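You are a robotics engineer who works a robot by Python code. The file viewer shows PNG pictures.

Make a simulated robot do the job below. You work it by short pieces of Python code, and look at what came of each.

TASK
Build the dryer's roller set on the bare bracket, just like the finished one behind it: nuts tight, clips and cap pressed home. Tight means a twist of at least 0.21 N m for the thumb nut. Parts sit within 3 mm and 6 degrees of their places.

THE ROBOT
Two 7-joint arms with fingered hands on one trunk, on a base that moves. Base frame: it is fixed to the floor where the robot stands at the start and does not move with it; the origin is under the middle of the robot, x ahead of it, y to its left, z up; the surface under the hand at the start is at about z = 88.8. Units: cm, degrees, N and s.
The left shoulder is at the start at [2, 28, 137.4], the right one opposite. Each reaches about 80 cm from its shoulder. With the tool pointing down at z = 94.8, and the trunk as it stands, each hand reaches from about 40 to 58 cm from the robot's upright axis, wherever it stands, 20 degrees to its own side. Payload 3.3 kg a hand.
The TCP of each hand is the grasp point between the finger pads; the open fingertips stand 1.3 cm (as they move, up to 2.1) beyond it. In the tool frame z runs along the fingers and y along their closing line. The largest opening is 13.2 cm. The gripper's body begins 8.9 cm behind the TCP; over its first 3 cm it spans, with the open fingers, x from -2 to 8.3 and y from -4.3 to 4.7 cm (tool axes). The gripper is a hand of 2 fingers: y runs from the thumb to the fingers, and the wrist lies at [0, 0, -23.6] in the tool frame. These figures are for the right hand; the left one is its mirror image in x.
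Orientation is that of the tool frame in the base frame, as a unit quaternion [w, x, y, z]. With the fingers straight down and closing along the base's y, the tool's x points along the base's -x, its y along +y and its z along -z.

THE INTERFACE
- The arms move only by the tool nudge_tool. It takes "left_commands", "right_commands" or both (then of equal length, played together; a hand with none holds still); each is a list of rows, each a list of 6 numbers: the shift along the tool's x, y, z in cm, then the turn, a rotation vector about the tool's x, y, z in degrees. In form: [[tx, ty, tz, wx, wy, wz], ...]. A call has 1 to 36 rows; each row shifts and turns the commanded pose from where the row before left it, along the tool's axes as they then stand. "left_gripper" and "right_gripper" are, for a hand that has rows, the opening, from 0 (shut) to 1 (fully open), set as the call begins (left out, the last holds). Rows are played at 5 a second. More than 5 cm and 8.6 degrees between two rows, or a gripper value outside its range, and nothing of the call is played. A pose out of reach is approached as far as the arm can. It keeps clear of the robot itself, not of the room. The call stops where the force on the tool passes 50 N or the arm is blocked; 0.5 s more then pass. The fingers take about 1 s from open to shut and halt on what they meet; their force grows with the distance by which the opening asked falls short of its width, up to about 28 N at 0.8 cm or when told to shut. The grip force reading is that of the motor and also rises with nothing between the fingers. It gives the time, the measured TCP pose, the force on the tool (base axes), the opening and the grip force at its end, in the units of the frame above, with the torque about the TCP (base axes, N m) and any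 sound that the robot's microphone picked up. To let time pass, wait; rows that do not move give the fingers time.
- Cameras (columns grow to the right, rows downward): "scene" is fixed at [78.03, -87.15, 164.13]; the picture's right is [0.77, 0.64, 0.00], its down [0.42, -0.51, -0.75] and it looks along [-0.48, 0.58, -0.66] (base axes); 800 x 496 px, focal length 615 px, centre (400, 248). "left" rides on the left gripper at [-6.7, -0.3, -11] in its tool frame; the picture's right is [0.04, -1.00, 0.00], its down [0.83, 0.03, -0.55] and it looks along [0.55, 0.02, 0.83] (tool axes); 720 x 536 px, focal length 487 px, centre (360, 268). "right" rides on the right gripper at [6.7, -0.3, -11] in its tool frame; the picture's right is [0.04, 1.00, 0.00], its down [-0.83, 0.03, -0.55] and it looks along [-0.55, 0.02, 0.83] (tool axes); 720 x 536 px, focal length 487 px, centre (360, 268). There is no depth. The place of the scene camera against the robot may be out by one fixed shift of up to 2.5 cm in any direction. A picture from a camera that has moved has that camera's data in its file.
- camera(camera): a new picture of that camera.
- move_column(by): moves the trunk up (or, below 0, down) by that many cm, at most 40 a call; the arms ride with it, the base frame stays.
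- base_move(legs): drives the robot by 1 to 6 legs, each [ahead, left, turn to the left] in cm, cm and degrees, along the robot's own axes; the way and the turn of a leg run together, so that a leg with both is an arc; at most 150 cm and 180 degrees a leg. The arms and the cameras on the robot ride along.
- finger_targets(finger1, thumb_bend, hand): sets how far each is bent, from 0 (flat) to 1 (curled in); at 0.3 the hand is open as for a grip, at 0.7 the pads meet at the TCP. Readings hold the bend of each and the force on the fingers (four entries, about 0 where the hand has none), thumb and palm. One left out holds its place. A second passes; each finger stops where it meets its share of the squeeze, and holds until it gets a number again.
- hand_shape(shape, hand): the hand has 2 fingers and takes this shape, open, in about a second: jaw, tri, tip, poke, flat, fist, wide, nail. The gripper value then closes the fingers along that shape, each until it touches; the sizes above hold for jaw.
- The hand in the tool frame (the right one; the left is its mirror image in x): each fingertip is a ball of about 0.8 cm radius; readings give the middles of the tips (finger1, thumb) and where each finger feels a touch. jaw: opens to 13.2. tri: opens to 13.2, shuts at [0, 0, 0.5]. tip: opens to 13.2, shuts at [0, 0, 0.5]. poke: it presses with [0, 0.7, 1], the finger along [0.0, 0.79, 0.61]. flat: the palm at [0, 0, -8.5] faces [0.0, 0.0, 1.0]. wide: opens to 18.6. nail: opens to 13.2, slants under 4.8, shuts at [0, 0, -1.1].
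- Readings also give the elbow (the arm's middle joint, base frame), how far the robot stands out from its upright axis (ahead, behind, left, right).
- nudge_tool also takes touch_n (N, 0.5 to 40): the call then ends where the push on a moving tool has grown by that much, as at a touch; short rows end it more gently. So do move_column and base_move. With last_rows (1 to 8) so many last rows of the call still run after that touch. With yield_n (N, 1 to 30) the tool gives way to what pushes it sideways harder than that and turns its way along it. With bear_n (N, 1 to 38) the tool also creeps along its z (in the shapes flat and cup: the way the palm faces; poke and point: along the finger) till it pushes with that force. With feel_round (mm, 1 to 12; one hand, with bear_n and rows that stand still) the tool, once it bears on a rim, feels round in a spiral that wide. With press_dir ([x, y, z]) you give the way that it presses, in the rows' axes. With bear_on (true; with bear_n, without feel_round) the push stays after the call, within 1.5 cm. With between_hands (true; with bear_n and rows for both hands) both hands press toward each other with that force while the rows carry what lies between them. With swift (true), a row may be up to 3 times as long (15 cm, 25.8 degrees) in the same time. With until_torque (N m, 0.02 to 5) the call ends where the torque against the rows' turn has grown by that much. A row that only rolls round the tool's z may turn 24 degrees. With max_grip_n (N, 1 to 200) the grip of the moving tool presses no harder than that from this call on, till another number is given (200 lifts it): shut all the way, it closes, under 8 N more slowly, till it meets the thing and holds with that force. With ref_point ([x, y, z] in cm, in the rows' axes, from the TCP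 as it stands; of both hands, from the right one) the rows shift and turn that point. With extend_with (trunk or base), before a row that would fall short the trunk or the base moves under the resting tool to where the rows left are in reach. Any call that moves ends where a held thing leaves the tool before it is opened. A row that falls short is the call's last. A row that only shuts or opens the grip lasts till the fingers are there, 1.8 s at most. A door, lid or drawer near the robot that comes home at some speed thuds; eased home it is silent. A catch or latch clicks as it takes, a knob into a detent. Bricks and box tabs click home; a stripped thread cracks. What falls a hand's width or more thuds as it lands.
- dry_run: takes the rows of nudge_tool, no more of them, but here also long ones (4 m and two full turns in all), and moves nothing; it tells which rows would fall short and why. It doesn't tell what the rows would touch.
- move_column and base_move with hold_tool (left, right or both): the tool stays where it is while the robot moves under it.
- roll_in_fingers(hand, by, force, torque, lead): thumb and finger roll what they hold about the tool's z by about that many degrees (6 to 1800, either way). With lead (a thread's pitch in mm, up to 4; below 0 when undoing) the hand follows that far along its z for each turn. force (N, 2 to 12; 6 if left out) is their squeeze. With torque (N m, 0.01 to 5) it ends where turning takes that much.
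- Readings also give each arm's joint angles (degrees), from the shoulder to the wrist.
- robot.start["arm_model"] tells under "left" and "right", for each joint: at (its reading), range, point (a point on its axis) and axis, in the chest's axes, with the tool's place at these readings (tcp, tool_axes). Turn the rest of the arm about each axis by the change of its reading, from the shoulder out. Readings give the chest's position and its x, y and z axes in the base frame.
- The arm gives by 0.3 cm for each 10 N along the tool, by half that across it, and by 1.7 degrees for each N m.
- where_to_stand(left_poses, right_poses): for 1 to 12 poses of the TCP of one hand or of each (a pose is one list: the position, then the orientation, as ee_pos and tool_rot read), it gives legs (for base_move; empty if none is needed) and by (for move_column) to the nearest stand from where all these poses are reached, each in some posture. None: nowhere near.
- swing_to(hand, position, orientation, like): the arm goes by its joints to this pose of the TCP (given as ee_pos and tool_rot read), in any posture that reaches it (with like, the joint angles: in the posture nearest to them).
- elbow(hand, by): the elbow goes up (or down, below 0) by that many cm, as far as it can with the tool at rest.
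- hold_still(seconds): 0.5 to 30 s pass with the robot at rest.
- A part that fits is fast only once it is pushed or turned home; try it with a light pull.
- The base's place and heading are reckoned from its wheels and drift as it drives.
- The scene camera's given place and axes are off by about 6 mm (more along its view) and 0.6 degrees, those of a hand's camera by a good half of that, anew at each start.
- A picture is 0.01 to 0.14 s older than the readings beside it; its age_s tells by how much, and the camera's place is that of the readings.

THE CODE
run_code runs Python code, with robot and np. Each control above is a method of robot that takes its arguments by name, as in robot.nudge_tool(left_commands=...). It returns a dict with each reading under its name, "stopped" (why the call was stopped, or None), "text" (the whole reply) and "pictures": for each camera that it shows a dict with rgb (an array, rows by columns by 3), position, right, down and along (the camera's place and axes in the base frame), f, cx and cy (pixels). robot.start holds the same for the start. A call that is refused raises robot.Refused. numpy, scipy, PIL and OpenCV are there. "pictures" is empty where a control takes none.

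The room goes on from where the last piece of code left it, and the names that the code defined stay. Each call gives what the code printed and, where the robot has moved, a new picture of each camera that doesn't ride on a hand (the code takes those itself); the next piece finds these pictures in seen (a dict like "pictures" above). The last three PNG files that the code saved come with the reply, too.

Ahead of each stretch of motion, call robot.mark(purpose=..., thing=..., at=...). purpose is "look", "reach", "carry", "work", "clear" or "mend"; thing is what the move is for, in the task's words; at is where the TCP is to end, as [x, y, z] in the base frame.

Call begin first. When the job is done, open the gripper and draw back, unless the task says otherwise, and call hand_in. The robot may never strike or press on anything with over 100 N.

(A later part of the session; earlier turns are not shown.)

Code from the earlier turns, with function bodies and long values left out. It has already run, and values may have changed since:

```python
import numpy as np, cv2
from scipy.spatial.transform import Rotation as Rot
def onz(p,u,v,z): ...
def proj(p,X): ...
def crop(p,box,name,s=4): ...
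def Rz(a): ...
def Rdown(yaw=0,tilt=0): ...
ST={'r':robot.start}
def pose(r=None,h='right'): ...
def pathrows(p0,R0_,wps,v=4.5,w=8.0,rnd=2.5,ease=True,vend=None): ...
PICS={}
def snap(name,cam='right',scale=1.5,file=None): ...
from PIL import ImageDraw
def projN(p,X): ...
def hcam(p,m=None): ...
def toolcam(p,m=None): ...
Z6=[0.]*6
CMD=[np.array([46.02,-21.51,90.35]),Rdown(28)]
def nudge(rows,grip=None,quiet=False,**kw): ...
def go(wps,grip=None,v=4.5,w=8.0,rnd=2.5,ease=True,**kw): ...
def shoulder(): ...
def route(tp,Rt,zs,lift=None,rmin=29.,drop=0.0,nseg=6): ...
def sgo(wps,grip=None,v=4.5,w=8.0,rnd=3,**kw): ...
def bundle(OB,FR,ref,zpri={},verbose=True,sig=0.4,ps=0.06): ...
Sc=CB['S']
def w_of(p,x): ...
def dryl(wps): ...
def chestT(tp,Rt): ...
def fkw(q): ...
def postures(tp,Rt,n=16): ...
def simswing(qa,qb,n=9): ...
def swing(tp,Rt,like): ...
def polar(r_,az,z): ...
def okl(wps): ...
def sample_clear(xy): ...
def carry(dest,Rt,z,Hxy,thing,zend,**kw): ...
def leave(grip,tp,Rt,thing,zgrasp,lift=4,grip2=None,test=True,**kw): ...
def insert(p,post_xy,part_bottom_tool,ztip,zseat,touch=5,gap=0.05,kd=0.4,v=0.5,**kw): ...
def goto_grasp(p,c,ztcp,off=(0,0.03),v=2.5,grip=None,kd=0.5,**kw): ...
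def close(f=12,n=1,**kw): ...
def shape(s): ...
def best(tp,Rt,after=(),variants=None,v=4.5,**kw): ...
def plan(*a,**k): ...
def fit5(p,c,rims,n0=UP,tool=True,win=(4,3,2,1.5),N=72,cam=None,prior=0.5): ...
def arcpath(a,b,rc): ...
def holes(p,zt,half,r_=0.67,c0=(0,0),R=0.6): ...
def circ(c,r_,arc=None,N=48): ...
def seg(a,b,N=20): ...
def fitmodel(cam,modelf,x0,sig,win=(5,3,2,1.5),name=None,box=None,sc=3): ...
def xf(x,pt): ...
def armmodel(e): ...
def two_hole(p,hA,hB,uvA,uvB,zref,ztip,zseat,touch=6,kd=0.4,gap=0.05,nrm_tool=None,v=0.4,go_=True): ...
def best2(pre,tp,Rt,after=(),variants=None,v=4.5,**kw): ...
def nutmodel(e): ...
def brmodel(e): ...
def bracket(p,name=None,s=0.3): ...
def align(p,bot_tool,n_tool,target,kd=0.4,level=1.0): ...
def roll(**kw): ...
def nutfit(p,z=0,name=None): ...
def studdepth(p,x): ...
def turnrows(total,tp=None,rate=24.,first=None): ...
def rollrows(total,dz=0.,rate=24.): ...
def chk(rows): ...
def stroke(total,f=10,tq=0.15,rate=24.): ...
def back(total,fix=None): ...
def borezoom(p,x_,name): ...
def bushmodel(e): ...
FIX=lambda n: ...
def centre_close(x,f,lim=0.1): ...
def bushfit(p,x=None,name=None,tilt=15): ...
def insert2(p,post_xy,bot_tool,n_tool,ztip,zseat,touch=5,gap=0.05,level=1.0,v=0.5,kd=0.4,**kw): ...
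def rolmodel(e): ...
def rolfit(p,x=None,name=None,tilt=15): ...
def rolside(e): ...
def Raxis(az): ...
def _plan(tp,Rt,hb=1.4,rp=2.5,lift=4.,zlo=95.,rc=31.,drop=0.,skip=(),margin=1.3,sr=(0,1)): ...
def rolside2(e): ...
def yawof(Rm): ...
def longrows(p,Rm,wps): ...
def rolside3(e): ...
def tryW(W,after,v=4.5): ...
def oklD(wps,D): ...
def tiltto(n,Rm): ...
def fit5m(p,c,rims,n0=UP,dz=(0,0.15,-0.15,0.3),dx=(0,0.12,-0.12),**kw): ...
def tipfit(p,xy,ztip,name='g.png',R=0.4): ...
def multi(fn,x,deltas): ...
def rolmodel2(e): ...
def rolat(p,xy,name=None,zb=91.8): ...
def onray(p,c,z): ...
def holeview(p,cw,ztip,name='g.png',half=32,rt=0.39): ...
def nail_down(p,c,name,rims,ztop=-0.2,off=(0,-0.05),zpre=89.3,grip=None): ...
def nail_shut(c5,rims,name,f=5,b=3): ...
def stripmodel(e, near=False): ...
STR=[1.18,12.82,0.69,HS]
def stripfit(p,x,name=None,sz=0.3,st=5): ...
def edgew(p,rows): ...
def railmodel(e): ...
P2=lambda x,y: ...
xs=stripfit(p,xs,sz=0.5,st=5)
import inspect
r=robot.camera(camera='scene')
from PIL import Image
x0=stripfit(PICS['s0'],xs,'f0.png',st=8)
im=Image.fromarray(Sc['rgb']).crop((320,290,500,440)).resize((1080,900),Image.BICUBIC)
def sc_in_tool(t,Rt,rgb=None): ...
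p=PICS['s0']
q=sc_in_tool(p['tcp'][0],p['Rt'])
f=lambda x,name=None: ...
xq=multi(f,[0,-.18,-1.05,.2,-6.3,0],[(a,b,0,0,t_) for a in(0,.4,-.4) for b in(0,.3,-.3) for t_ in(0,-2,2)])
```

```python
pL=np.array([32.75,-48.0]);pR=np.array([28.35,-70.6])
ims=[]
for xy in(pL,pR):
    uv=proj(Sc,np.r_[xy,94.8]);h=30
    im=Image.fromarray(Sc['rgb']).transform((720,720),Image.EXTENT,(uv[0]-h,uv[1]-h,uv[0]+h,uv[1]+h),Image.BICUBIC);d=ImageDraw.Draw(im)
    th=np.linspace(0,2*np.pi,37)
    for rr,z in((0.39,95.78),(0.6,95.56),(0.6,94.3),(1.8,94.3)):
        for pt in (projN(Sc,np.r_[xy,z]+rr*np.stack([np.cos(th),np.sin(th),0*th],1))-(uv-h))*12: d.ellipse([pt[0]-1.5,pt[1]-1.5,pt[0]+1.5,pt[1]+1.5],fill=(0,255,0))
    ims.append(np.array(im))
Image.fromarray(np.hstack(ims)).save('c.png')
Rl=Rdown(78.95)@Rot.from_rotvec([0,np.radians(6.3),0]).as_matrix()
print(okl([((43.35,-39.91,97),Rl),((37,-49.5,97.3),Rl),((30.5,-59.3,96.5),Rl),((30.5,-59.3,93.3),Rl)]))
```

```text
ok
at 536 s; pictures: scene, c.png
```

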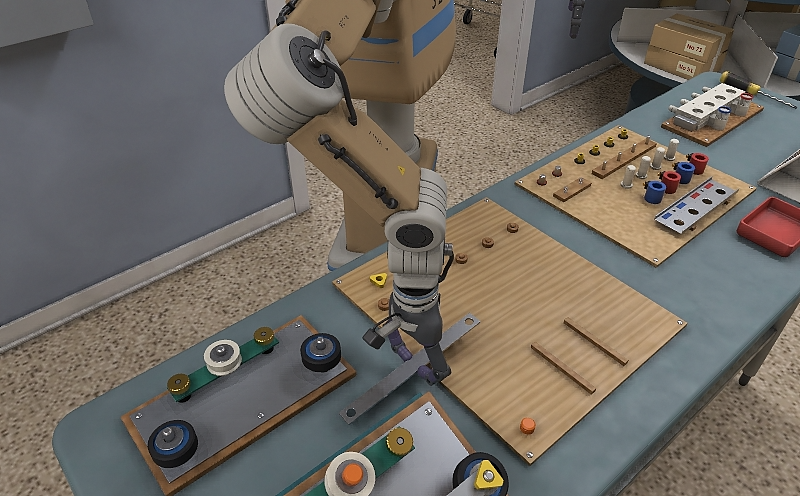

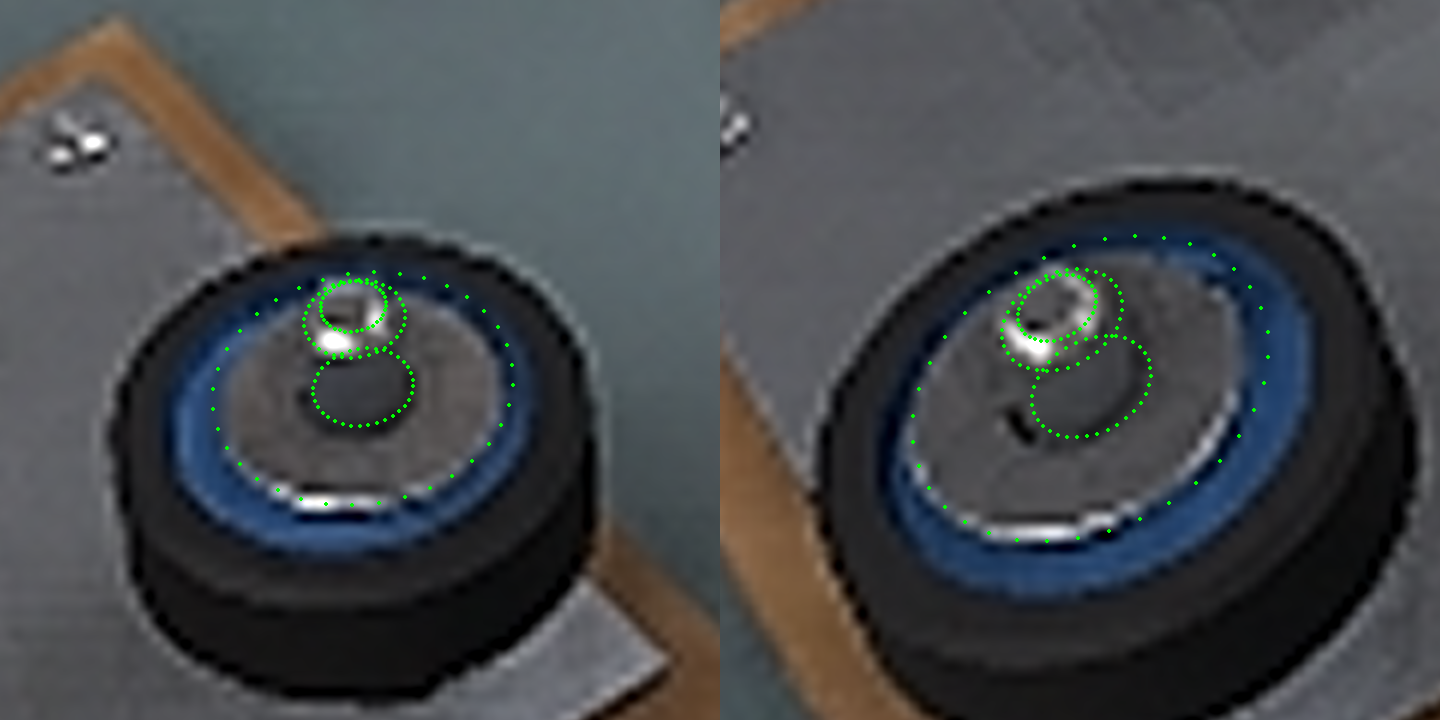

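```python
uvL=proj(Sc,np.r_[pL,95.78])+np.array([-3,7])/12;uvR=proj(Sc,np.r_[pR,95.78])+np.array([-5,4])/12
tL,tR=onz(Sc,*uvL,95.78),onz(Sc,*uvR,95.78);print(tL,tR,np.linalg.norm(tL-tR),np.degrees(np.arctan2(*(tL-tR)[[1,0]])))
ScRGB0=Sc['rgb'].copy()
yw=np.degrees(np.arctan2(*(tL-tR)[[1,0]]))
Rl=Rdown(yw)@Rot.from_rotvec([0,np.radians(6.3),0]).as_matrix()
cb=np.array([0.15,-0.19,-0.78])   # strip's bottom middle in the tool frame
M=(tL+tR)/2;tgt=np.r_[M[:2],97.0]-Rl@cb;print(tgt)
robot.mark(purpose='carry',thing='steel strip',at=[float(v) for v in tgt-[0,0,2.7]])
r=sgo([((43.3,-40.0,97.3),Rl),(tgt+[2.0,3.0,1.2],Rl),(tgt,Rl)],v=2.2,w=2.5,rnd=2.5)
p=snap('s1');Sc['rgb']=robot.camera(camera='scene')['pictures']['scene']['rgb']
crop(Sc,(130,310,380,480),'c.png',5)
```

```text
[ 32.8  -48.11  95.78] [ 28.35 -70.67  95.78] 22.99529121378844 78.84852730210267
[ 30.4  -59.29  96.21]
t 540.0 stop None p [ 30.27 -59.2   96.3 ] yaw 79.0 zax [-0.022, -0.111] F [0.8, 0.0, -1.6] M [-0.01, 0.04, -0.04] w 1.83 g 13.9 q [76, 131, -118, 100, -51, -3, -83]
   dev [-0.13  0.09  0.09]
at 540 s; pictures: scene, s1.png, c.png
```

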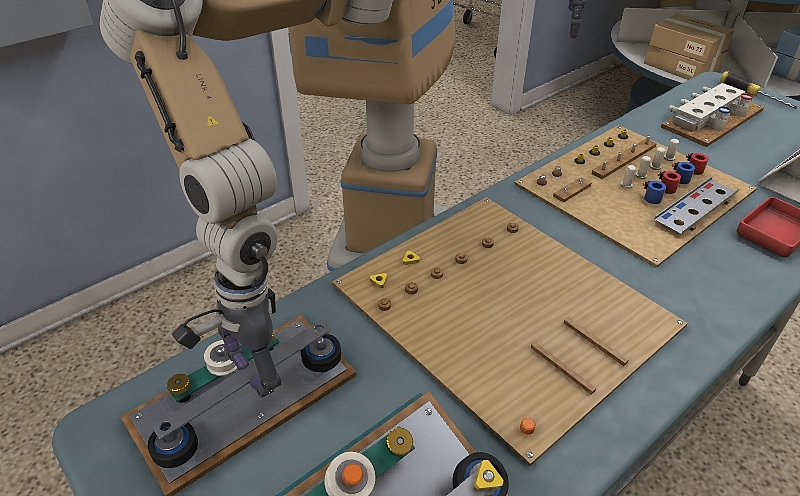

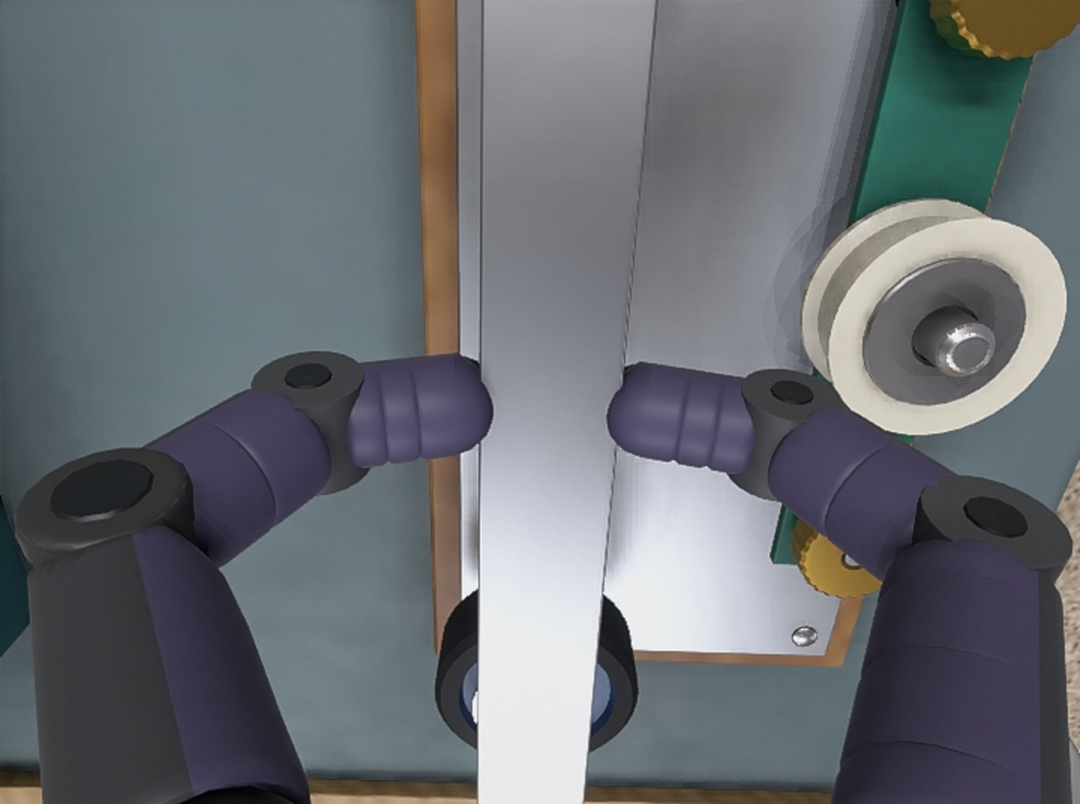

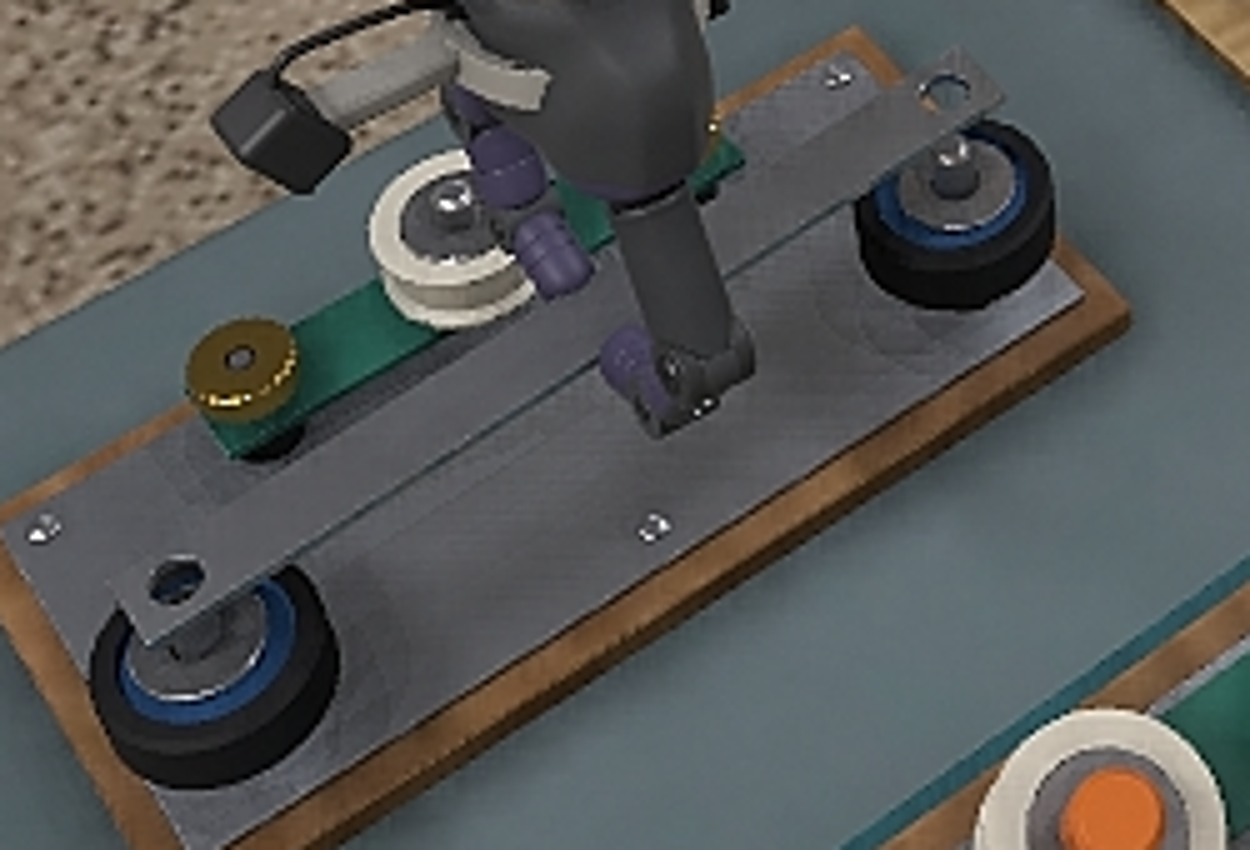

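```python
def stripedges(e):
    hw=e[0];return [seg([-9.5,hw,0],[4.2,hw,0],90),seg([-9.5,-hw,0],[4.2,-hw,0],90)]
def smeas(p,xg,names=(None,None)):
    hcam(p)
    f=lambda x,name=None:fitmodel(toolcam(p),stripedges,[*x[:6],1.18],[.001,.5,.3,.001,6,3,.001],win=(5,3,2,1.5),name=name)
    xh=multi(f,[xg[0],xg[1],xg[2],0,xg[4],xg[5]],[(0,0,0,0,t_) for t_ in(0,1.5,-1.5,3,-3)])
    if names[0]: f(xh,names[0])
    q=sc_in_tool(p['tcp'][0],p['Rt'])
    g=lambda x,name=None:fitmodel(q,lambda e:stripmodel(e,True)+[circ([s*11.52,0,0],.69,N=37) for s in(1,-1)],[*x[:6],*STR],[1,1,.002,.002,.002,3]+[.001]*4,win=(3,2,1.5),name=name,box=(140,310,350,460))
    xq=multi(g,xh[:6],[(a,b) for a in(0,.2,-.2) for b in(0,.2,-.2)])
    if names[1]: g(xq,names[1])
    for nm,x in(('hand',xh),('scene',xq)):
        print(nm,[w_of(p,xf(x,[s*11.52,0,0.3])).round(2) for s in(-1,1)])
    print('tips',tL,tR);return xh,xq
xh,xq=smeas(p,[0.15,-.18,-1.05,0,-6.3,0],('f0.png','f.png'))
b=bracket(p,'b.png');print(b)
```

```text
model [ 0.15 -0.2  -1.18 -0.   -9.01 -0.17  1.18] inliers 0.86
  model [ 0.15 -0.2  -1.18 -0.   -9.02 -0.17  1.18] inliers 0.85
  model [ 0.24 -0.33 -1.18  0.   -9.01 -0.32  1.18 12.82  0.69 11.52] inliers 0.84
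  model [ 0.24 -0.33 -1.18  0.   -9.01 -0.31  1.18 12.82  0.69 11.52] inliers 0.83
hand [array([ 32.62, -47.93,  97.69]), array([ 28.31, -70.55,  96.69])]
scene [array([ 32.71, -48.04,  97.7 ]), array([ 28.46, -70.66,  96.7 ])]
tips [ 32.8  -48.11  95.78] [ 28.35 -70.67  95.78]
  model [ 21.96 -57.49  89.43  -0.01  -0.   -11.17  -1.93  10.99  13.9   -0.96  12.98   9.93] inliers 0.30
{'studL': array([ 23.27, -50.84,  89.43]), 'studR': array([ 20.64, -64.14,  89.44]), 'postL': array([ 32.64, -47.87,  89.43]), 'postR': array([ 28.18, -70.46,  89.44]), 'pin': array([ 21.96, -57.49,  89.43])}
at 540 s; pictures: f0.png, f.png, b.png
```

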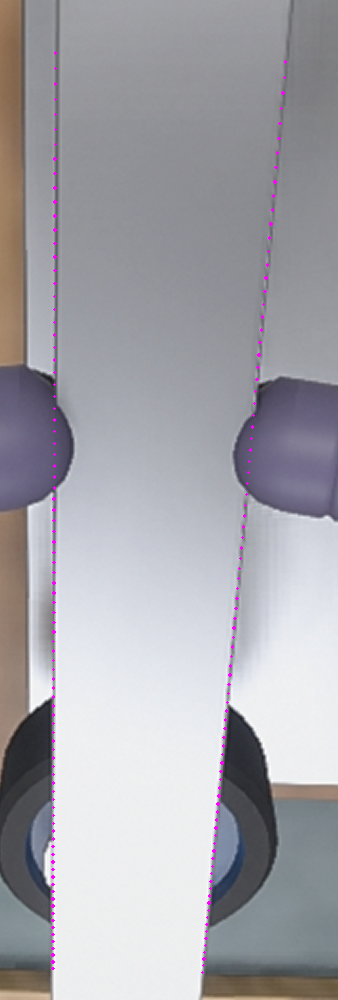

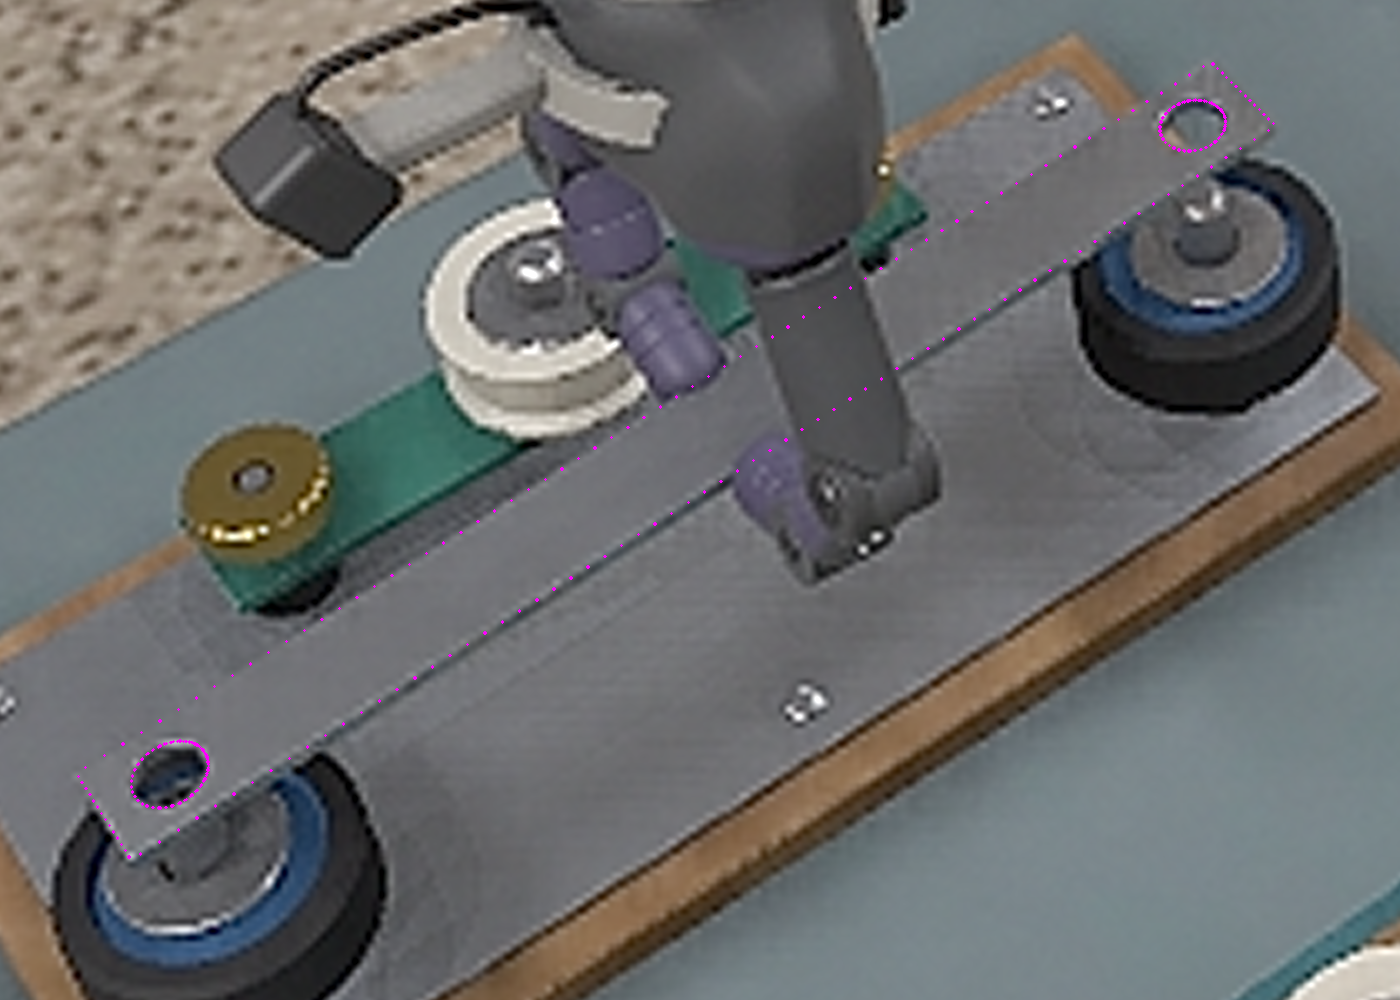

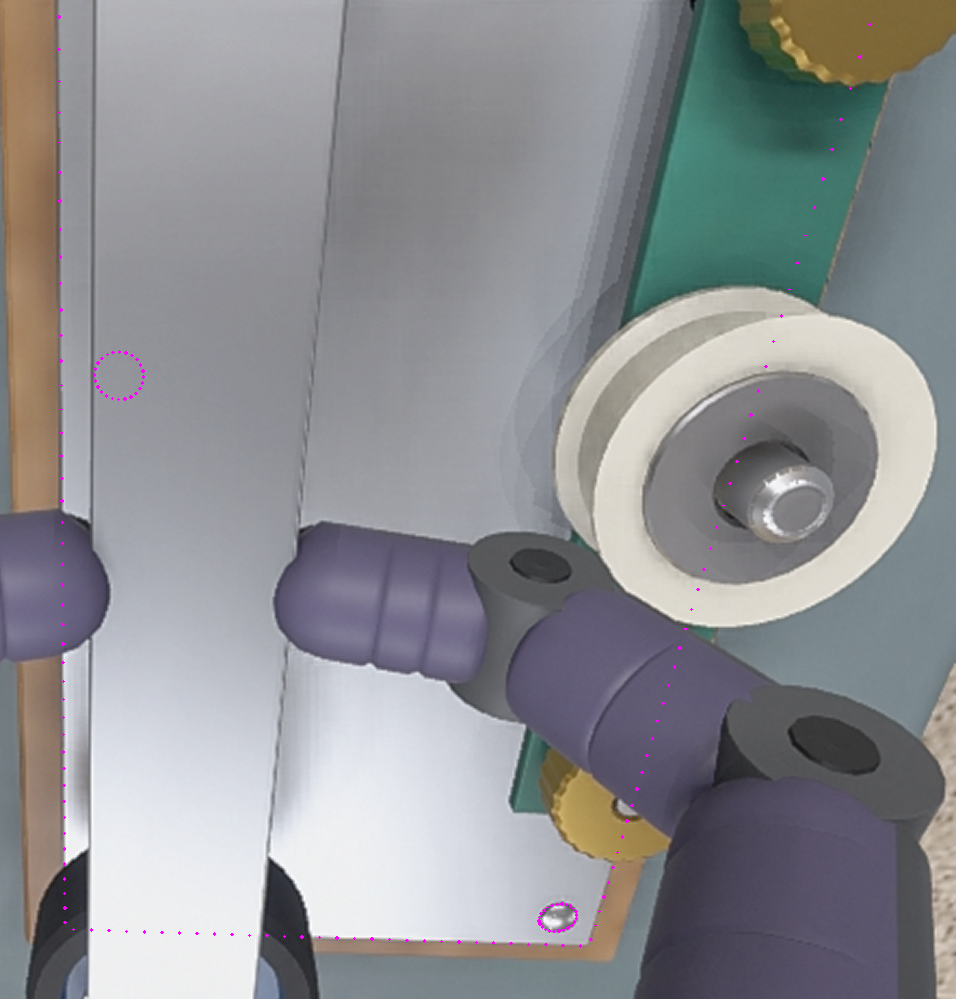

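```python
R1=Rz(-0.42)@CMD[1];a=CMD[0]+[-0.03-0.04,0.04+0.03,0]
r=nudge(pathrows(CMD[0],CMD[1],[(a-[0,0,0.45],R1),(a-[0,0,1.45],R1)],v=0.4,w=1,rnd=0.2,ease=False),touch_n=3)
p=snap('s2');Sc['rgb']=robot.camera(camera='scene')['pictures']['scene']['rgb']
xh,xq=smeas(p,np.r_[0.24,xh[1:6]],(None,'f.png'))
crop(Sc,(130,310,380,480),'c.png',5)
```

```text
t 541.2 stop None p [ 30.27 -59.18  94.85] yaw 78.7 zax [-0.028, -0.111] F [-0.4, 0.5, -2.2] M [0.02, -0.01, 0.03] w 1.83 g 14.5 q [80, 130, -122, 98, -50, -5, -84]
   dev [-0.03  0.02  0.07]
  model [ 0.24 -0.18 -1.01  0.   -9.81 -0.02  1.18] inliers 0.91
  model [ 0.32 -0.1  -1.01 -0.   -9.81  0.58  1.18 12.82  0.69 11.52] inliers 0.83
  model [ 0.32 -0.1  -1.01 -0.   -9.81  0.58  1.18 12.82  0.69 11.52] inliers 0.83
hand [array([ 32.7 , -48.05,  96.25]), array([ 28.16, -70.6 ,  94.92])]
scene [array([ 32.72, -48.13,  96.26]), array([ 27.95, -70.64,  94.93])]
tips [ 32.8  -48.11  95.78] [ 28.35 -70.67  95.78]
at 541 s; pictures: scene, s2.png, f.png, c.png
```

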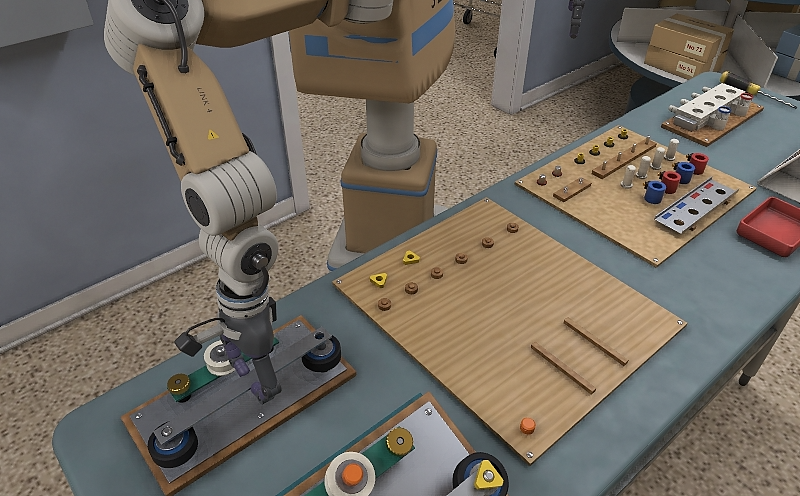

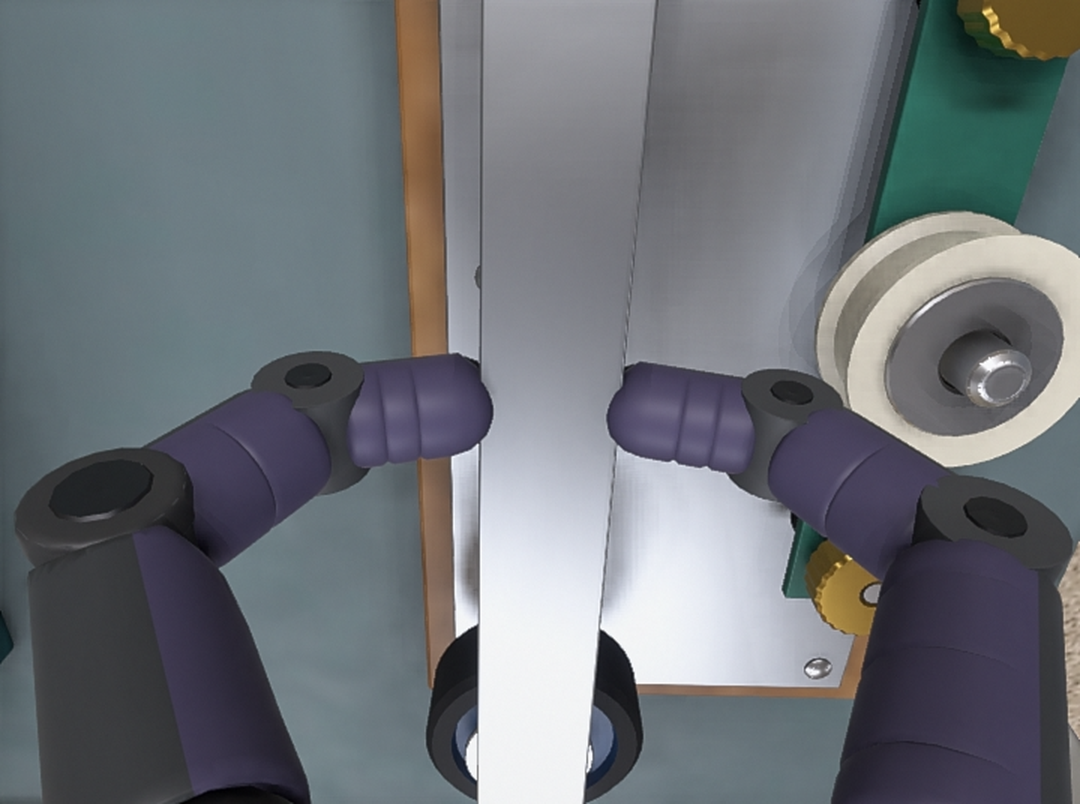

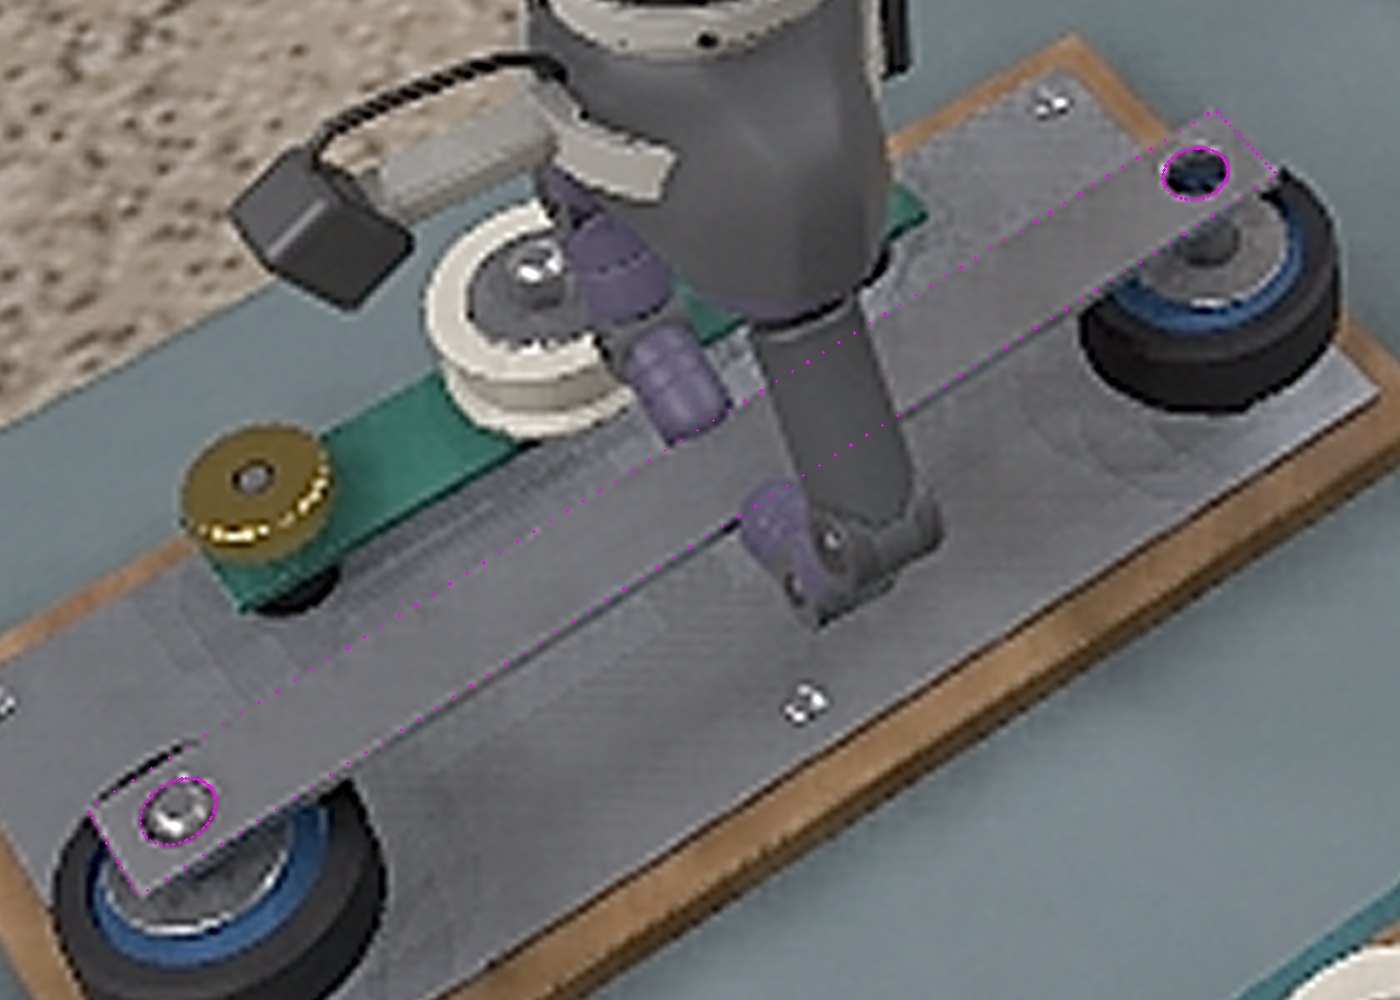

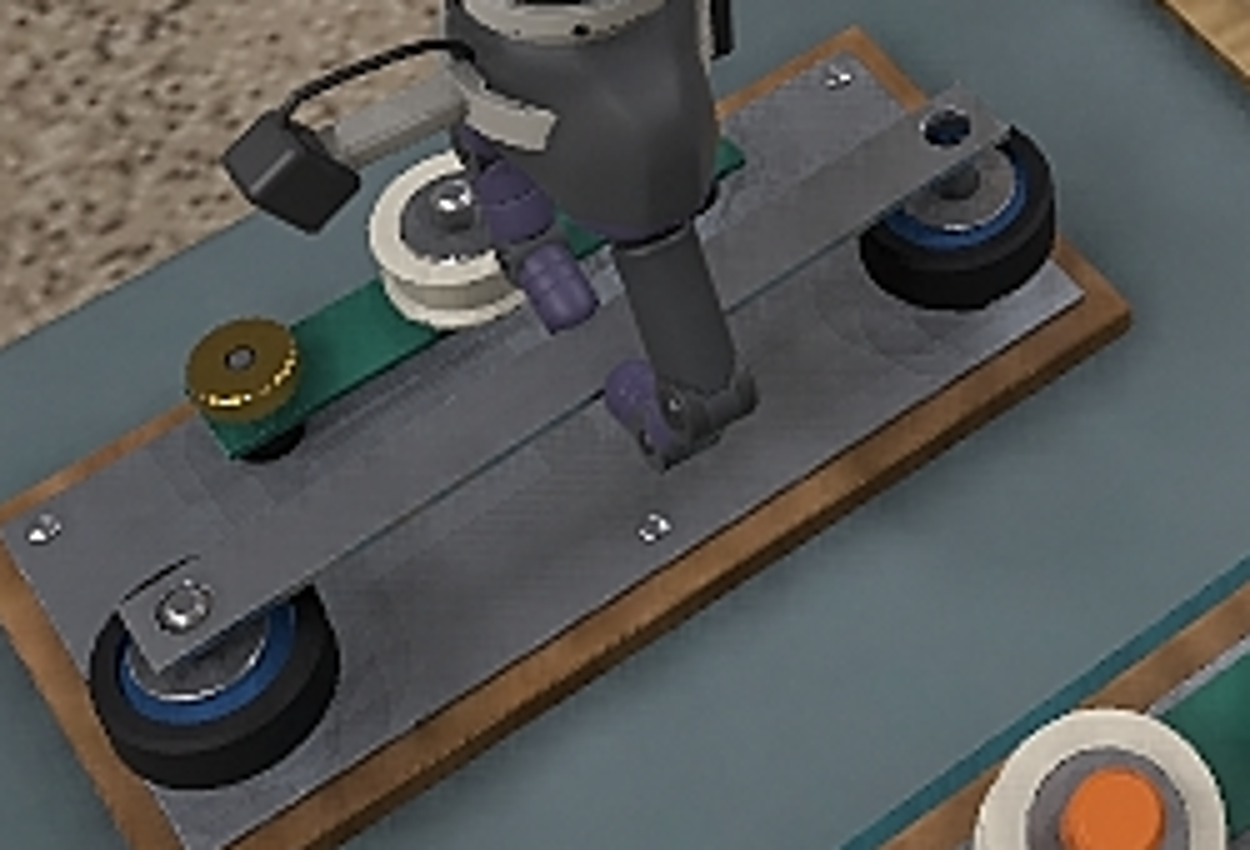

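```python
r=nudge(pathrows(CMD[0],CMD[1],[(CMD[0]+[0.03,0,-1.5],None)],v=0.3,w=1,rnd=0.2,ease=False),touch_n=3.5)
p=snap('s3');Sc['rgb']=robot.camera(camera='scene')['pictures']['scene']['rgb']
crop(Sc,(130,310,380,480),'c.png',5)
```

```text
t 542.7 stop None p [ 30.31 -59.07  93.43] yaw 78.7 zax [-0.028, -0.111] F [-1.6, 0.5, 0.2] M [0.0, -0.02, 0.01] w 1.83 g 14.7 q [82, 129, -126, 96, -48, -5, -84]
   dev [-0.01  0.12  0.13]
at 543 s; pictures: scene, s3.png, c.png
```

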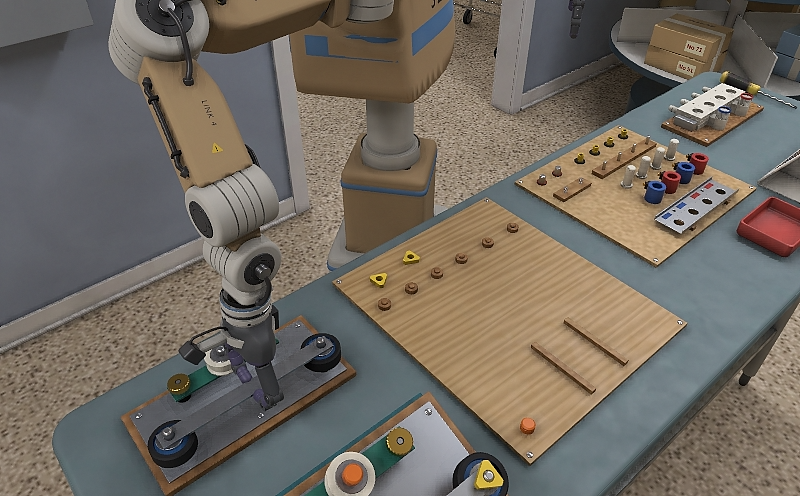

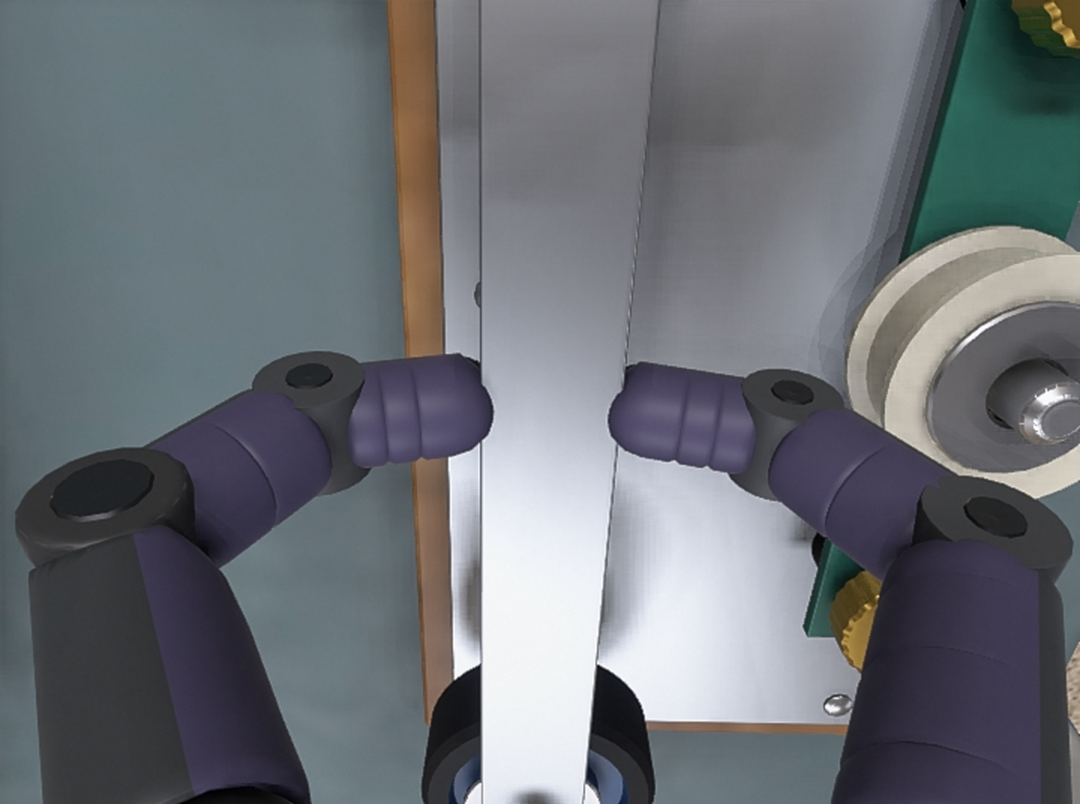

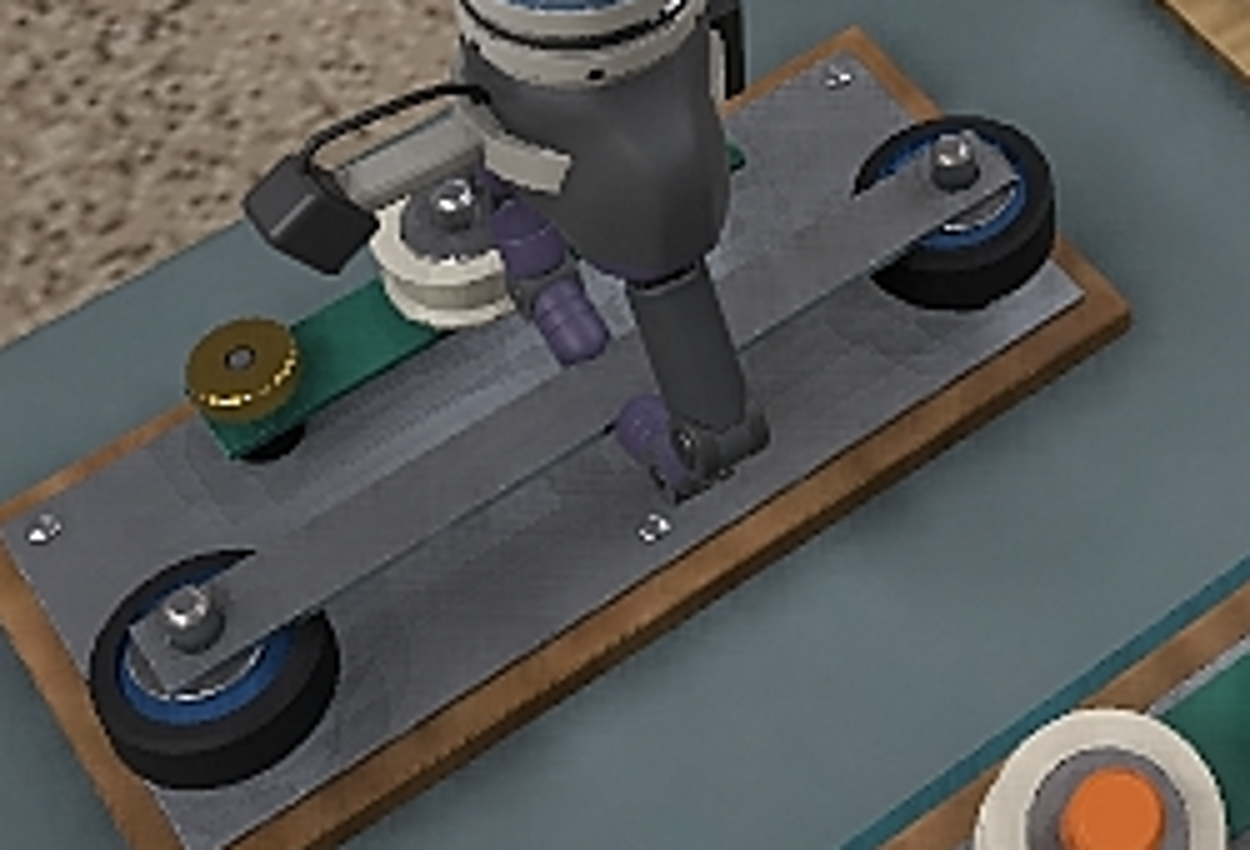

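```python
def scview(c,h=20,size=500,rims=()):
    uv=proj(Sc,np.array(c,float));s=size/2/h
    im=Image.fromarray(Sc['rgb']).transform((size,size),Image.EXTENT,(uv[0]-h,uv[1]-h,uv[0]+h,uv[1]+h),Image.BICUBIC);d=ImageDraw.Draw(im)
    th=np.linspace(0,2*np.pi,37)
    for rr,z in rims:
        for pt in (projN(Sc,np.r_[c[:2],z]+rr*np.stack([np.cos(th),np.sin(th),0*th],1))-(uv-h))*s: d.ellipse([pt[0]-1.2,pt[1]-1.2,pt[0]+1.2,pt[1]+1.2],fill=(0,255,0))
    return np.array(im)
Image.fromarray(np.hstack([scview([61.8,-37.9,89.5],rims=[(1,88.75),(1,90.2)]),scview([26.92,-28.3,89.5],rims=[(.63,89.55)]),scview([27.64,-20.41,89.5],rims=[(.63,89.55)])])).save('c.png')
crop(Sc,(300,400,540,496),'d.png',6)
for yw in(0,15,30,45):
    print(yw,okl([((30.3,-59.1,99),None),((44,-38,98.5),Rdown(50)),((61.8,-37.9,93),Rdown(yw)),((61.8,-37.9,88.6),None),((61.8,-37.9,93),None),((42,-37,98.5),Rdown(50)),((22.2,-57.5,98),Rdown(70)),((22.2,-57.5,93.5),None)]))
print(list(PICS.keys()))
```

```text
0 ok
15 ok
30 ok
45 ok
['pre', 'side', 'R0', 'w0', 'b1', 'b2', 'S', 'L', 'sp2h', 'sp2h2', 'sp2g', 'stL1', 'stL2', 'sp3h', 'sp3h2', 'g', 'stR1', 'stR1b', 'stR2', 'sp4h', 'pR1', 'pR2', 'red1h', 'red1d', 'red1g', 'red1l', 'pR3', 'pR4', 'armh', 'armg', 'arm1', 'arm2', 'nutBh', 'nut1', 'nut2', 'nut3', 'nut4', 'nut5', 'n', 'nA', 'nutAh', 'g0', 'nutL1', 'nutL2', 'nutL3', 'bushBh', 'pR5', 'pR6', 'rolBh', 'pR7', 'drop1', 'drop2', 'rec1', 'rec2', 'rec3', 'rec4', 'pR8', 'pR9', 'red2h', 'red2d', 'red2g', 'red2l', 'sp1h', 'sp1g', 'pL1', 'pL2', 'red3h', 'red3d', 'red3e', 'red3g', 'red3l', 'pin1', 'pin2', 'pin3', 'red2h2', 'red2e', 'red2f', 'red2k', 'red2m', 'pL3', 'red2n', 'red2o', 'red2p', 'red2q', 'pL4', 'pL5', 'bushAh', 'bushAg', 'pL6', 'pL7', 'rolAh', 'rolAg', 'pL8', 'pL9', 'pulh', 'pulg', 'pin4', 'pin5', 'w3h',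 'w3d', 'w3e', 'w3g', 'w3l', 'pR10', 'pR11', 'pR12', 'pR13', 'pR14', 'w2h', 'w2e', 'w2g', 'w2l', 'pin6', 'pin7', 'pin8', 'pin9', 'w1h', 'w1e', 'w1g', 'w1l', 'drop3', 'w1d', 'w1f', 'w1i', 'w1j', 'pL11', 'pL12', 'pL13', 'strh', 'stre', 'strg', 'strl', 'strr', 'strg2', 'strs', 'strt', 'stru', 'strv', 'strg3', 'strw', 'strx', 'stry', 'strz', 's0', 's1', 's2', 's3']
at 543 s; pictures: scene, c.png, d.png
```

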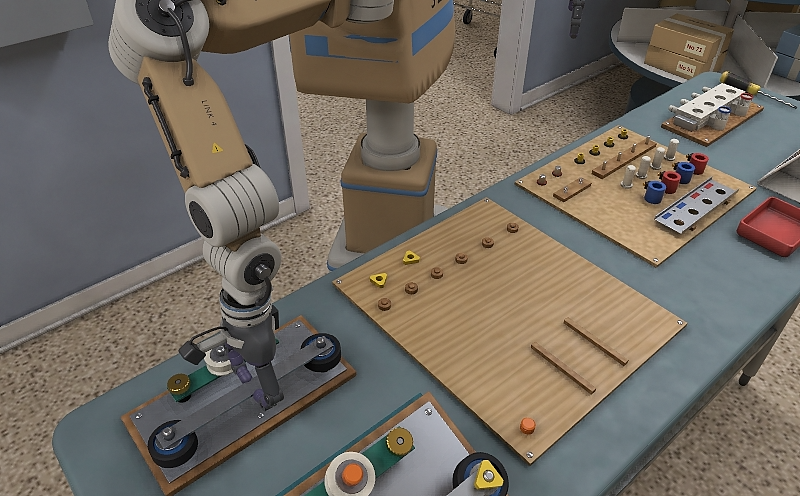

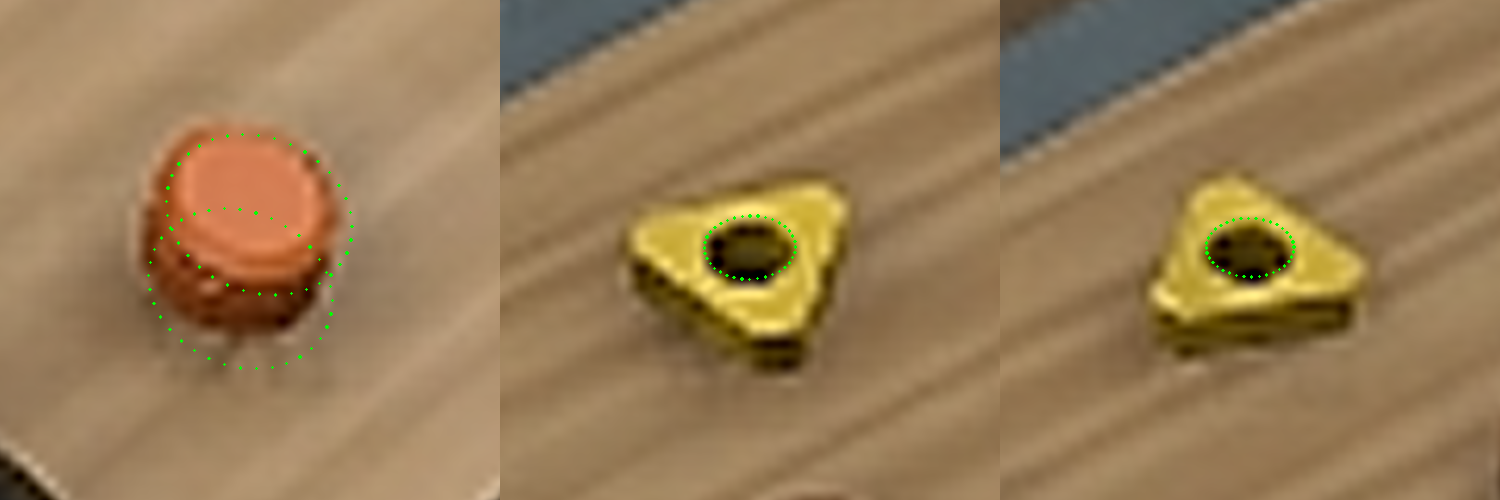

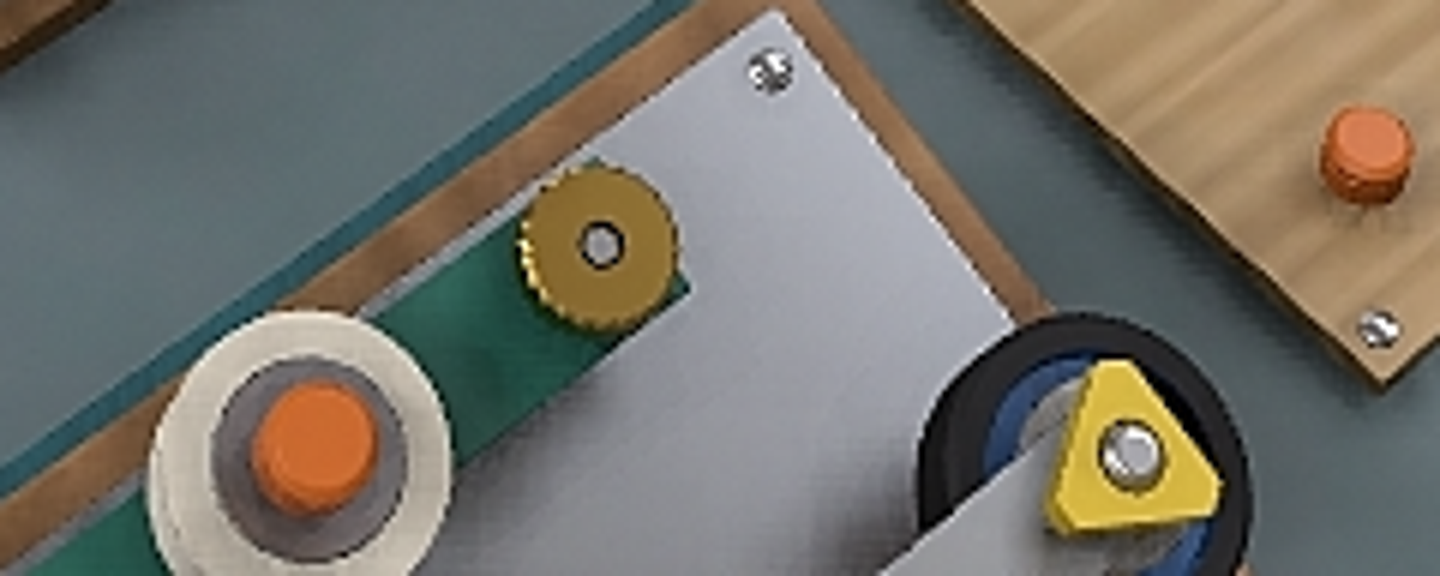

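```python
robot.mark(purpose='clear',thing='steel strip',at=[30.3,-59.0,98.5])
r=nudge([Z6]*2,grip=3.7/13.2)
print(r['right_fingertips'],r['right_finger forces'])
assert r['right_width']>3
capW=np.array([61.55,-37.8])
robot.mark(purpose='reach',thing='orange cap',at=[61.55,-37.8,88.8])
r=sgo([((30.4,-58.8,99.2),None),((44,-38,98.5),Rdown(50)),((60.8,-37.6,95),Rdown(30)),(np.r_[capW,92.3],Rdown(30))],v=4.2,w=7,rnd=3)
p=snap('caph')
```

```text
t 544.0 stop None p [ 30.3  -59.1   93.38] yaw 78.7 zax [-0.028, -0.111] F [0.5, -0.2, -0.1] M [0.02, 0.0, -0.04] w 3.45 g 0.1 q [82, 129, -126, 96, -48, -5, -85]
   dev [-0.02  0.06  0.05]
[[0.0, 2.61, -1.16], [-0.05, -2.68, -1.08]] [0.0, 0.1, 0.1, 0.0, 0.0, 0.0]
t 547.3 stop None p [ 61.45 -38.07  92.34] yaw 29.8 zax [0.003, 0.005] F [0.1, 0.2, -0.5] M [-0.02, 0.0, 0.0] w 3.45 g 0.1 q [75, 69, -106, 61, -60, 9, -6]
   dev [-0.1  -0.27  0.04]
at 547 s; pictures: scene, caph.png
```

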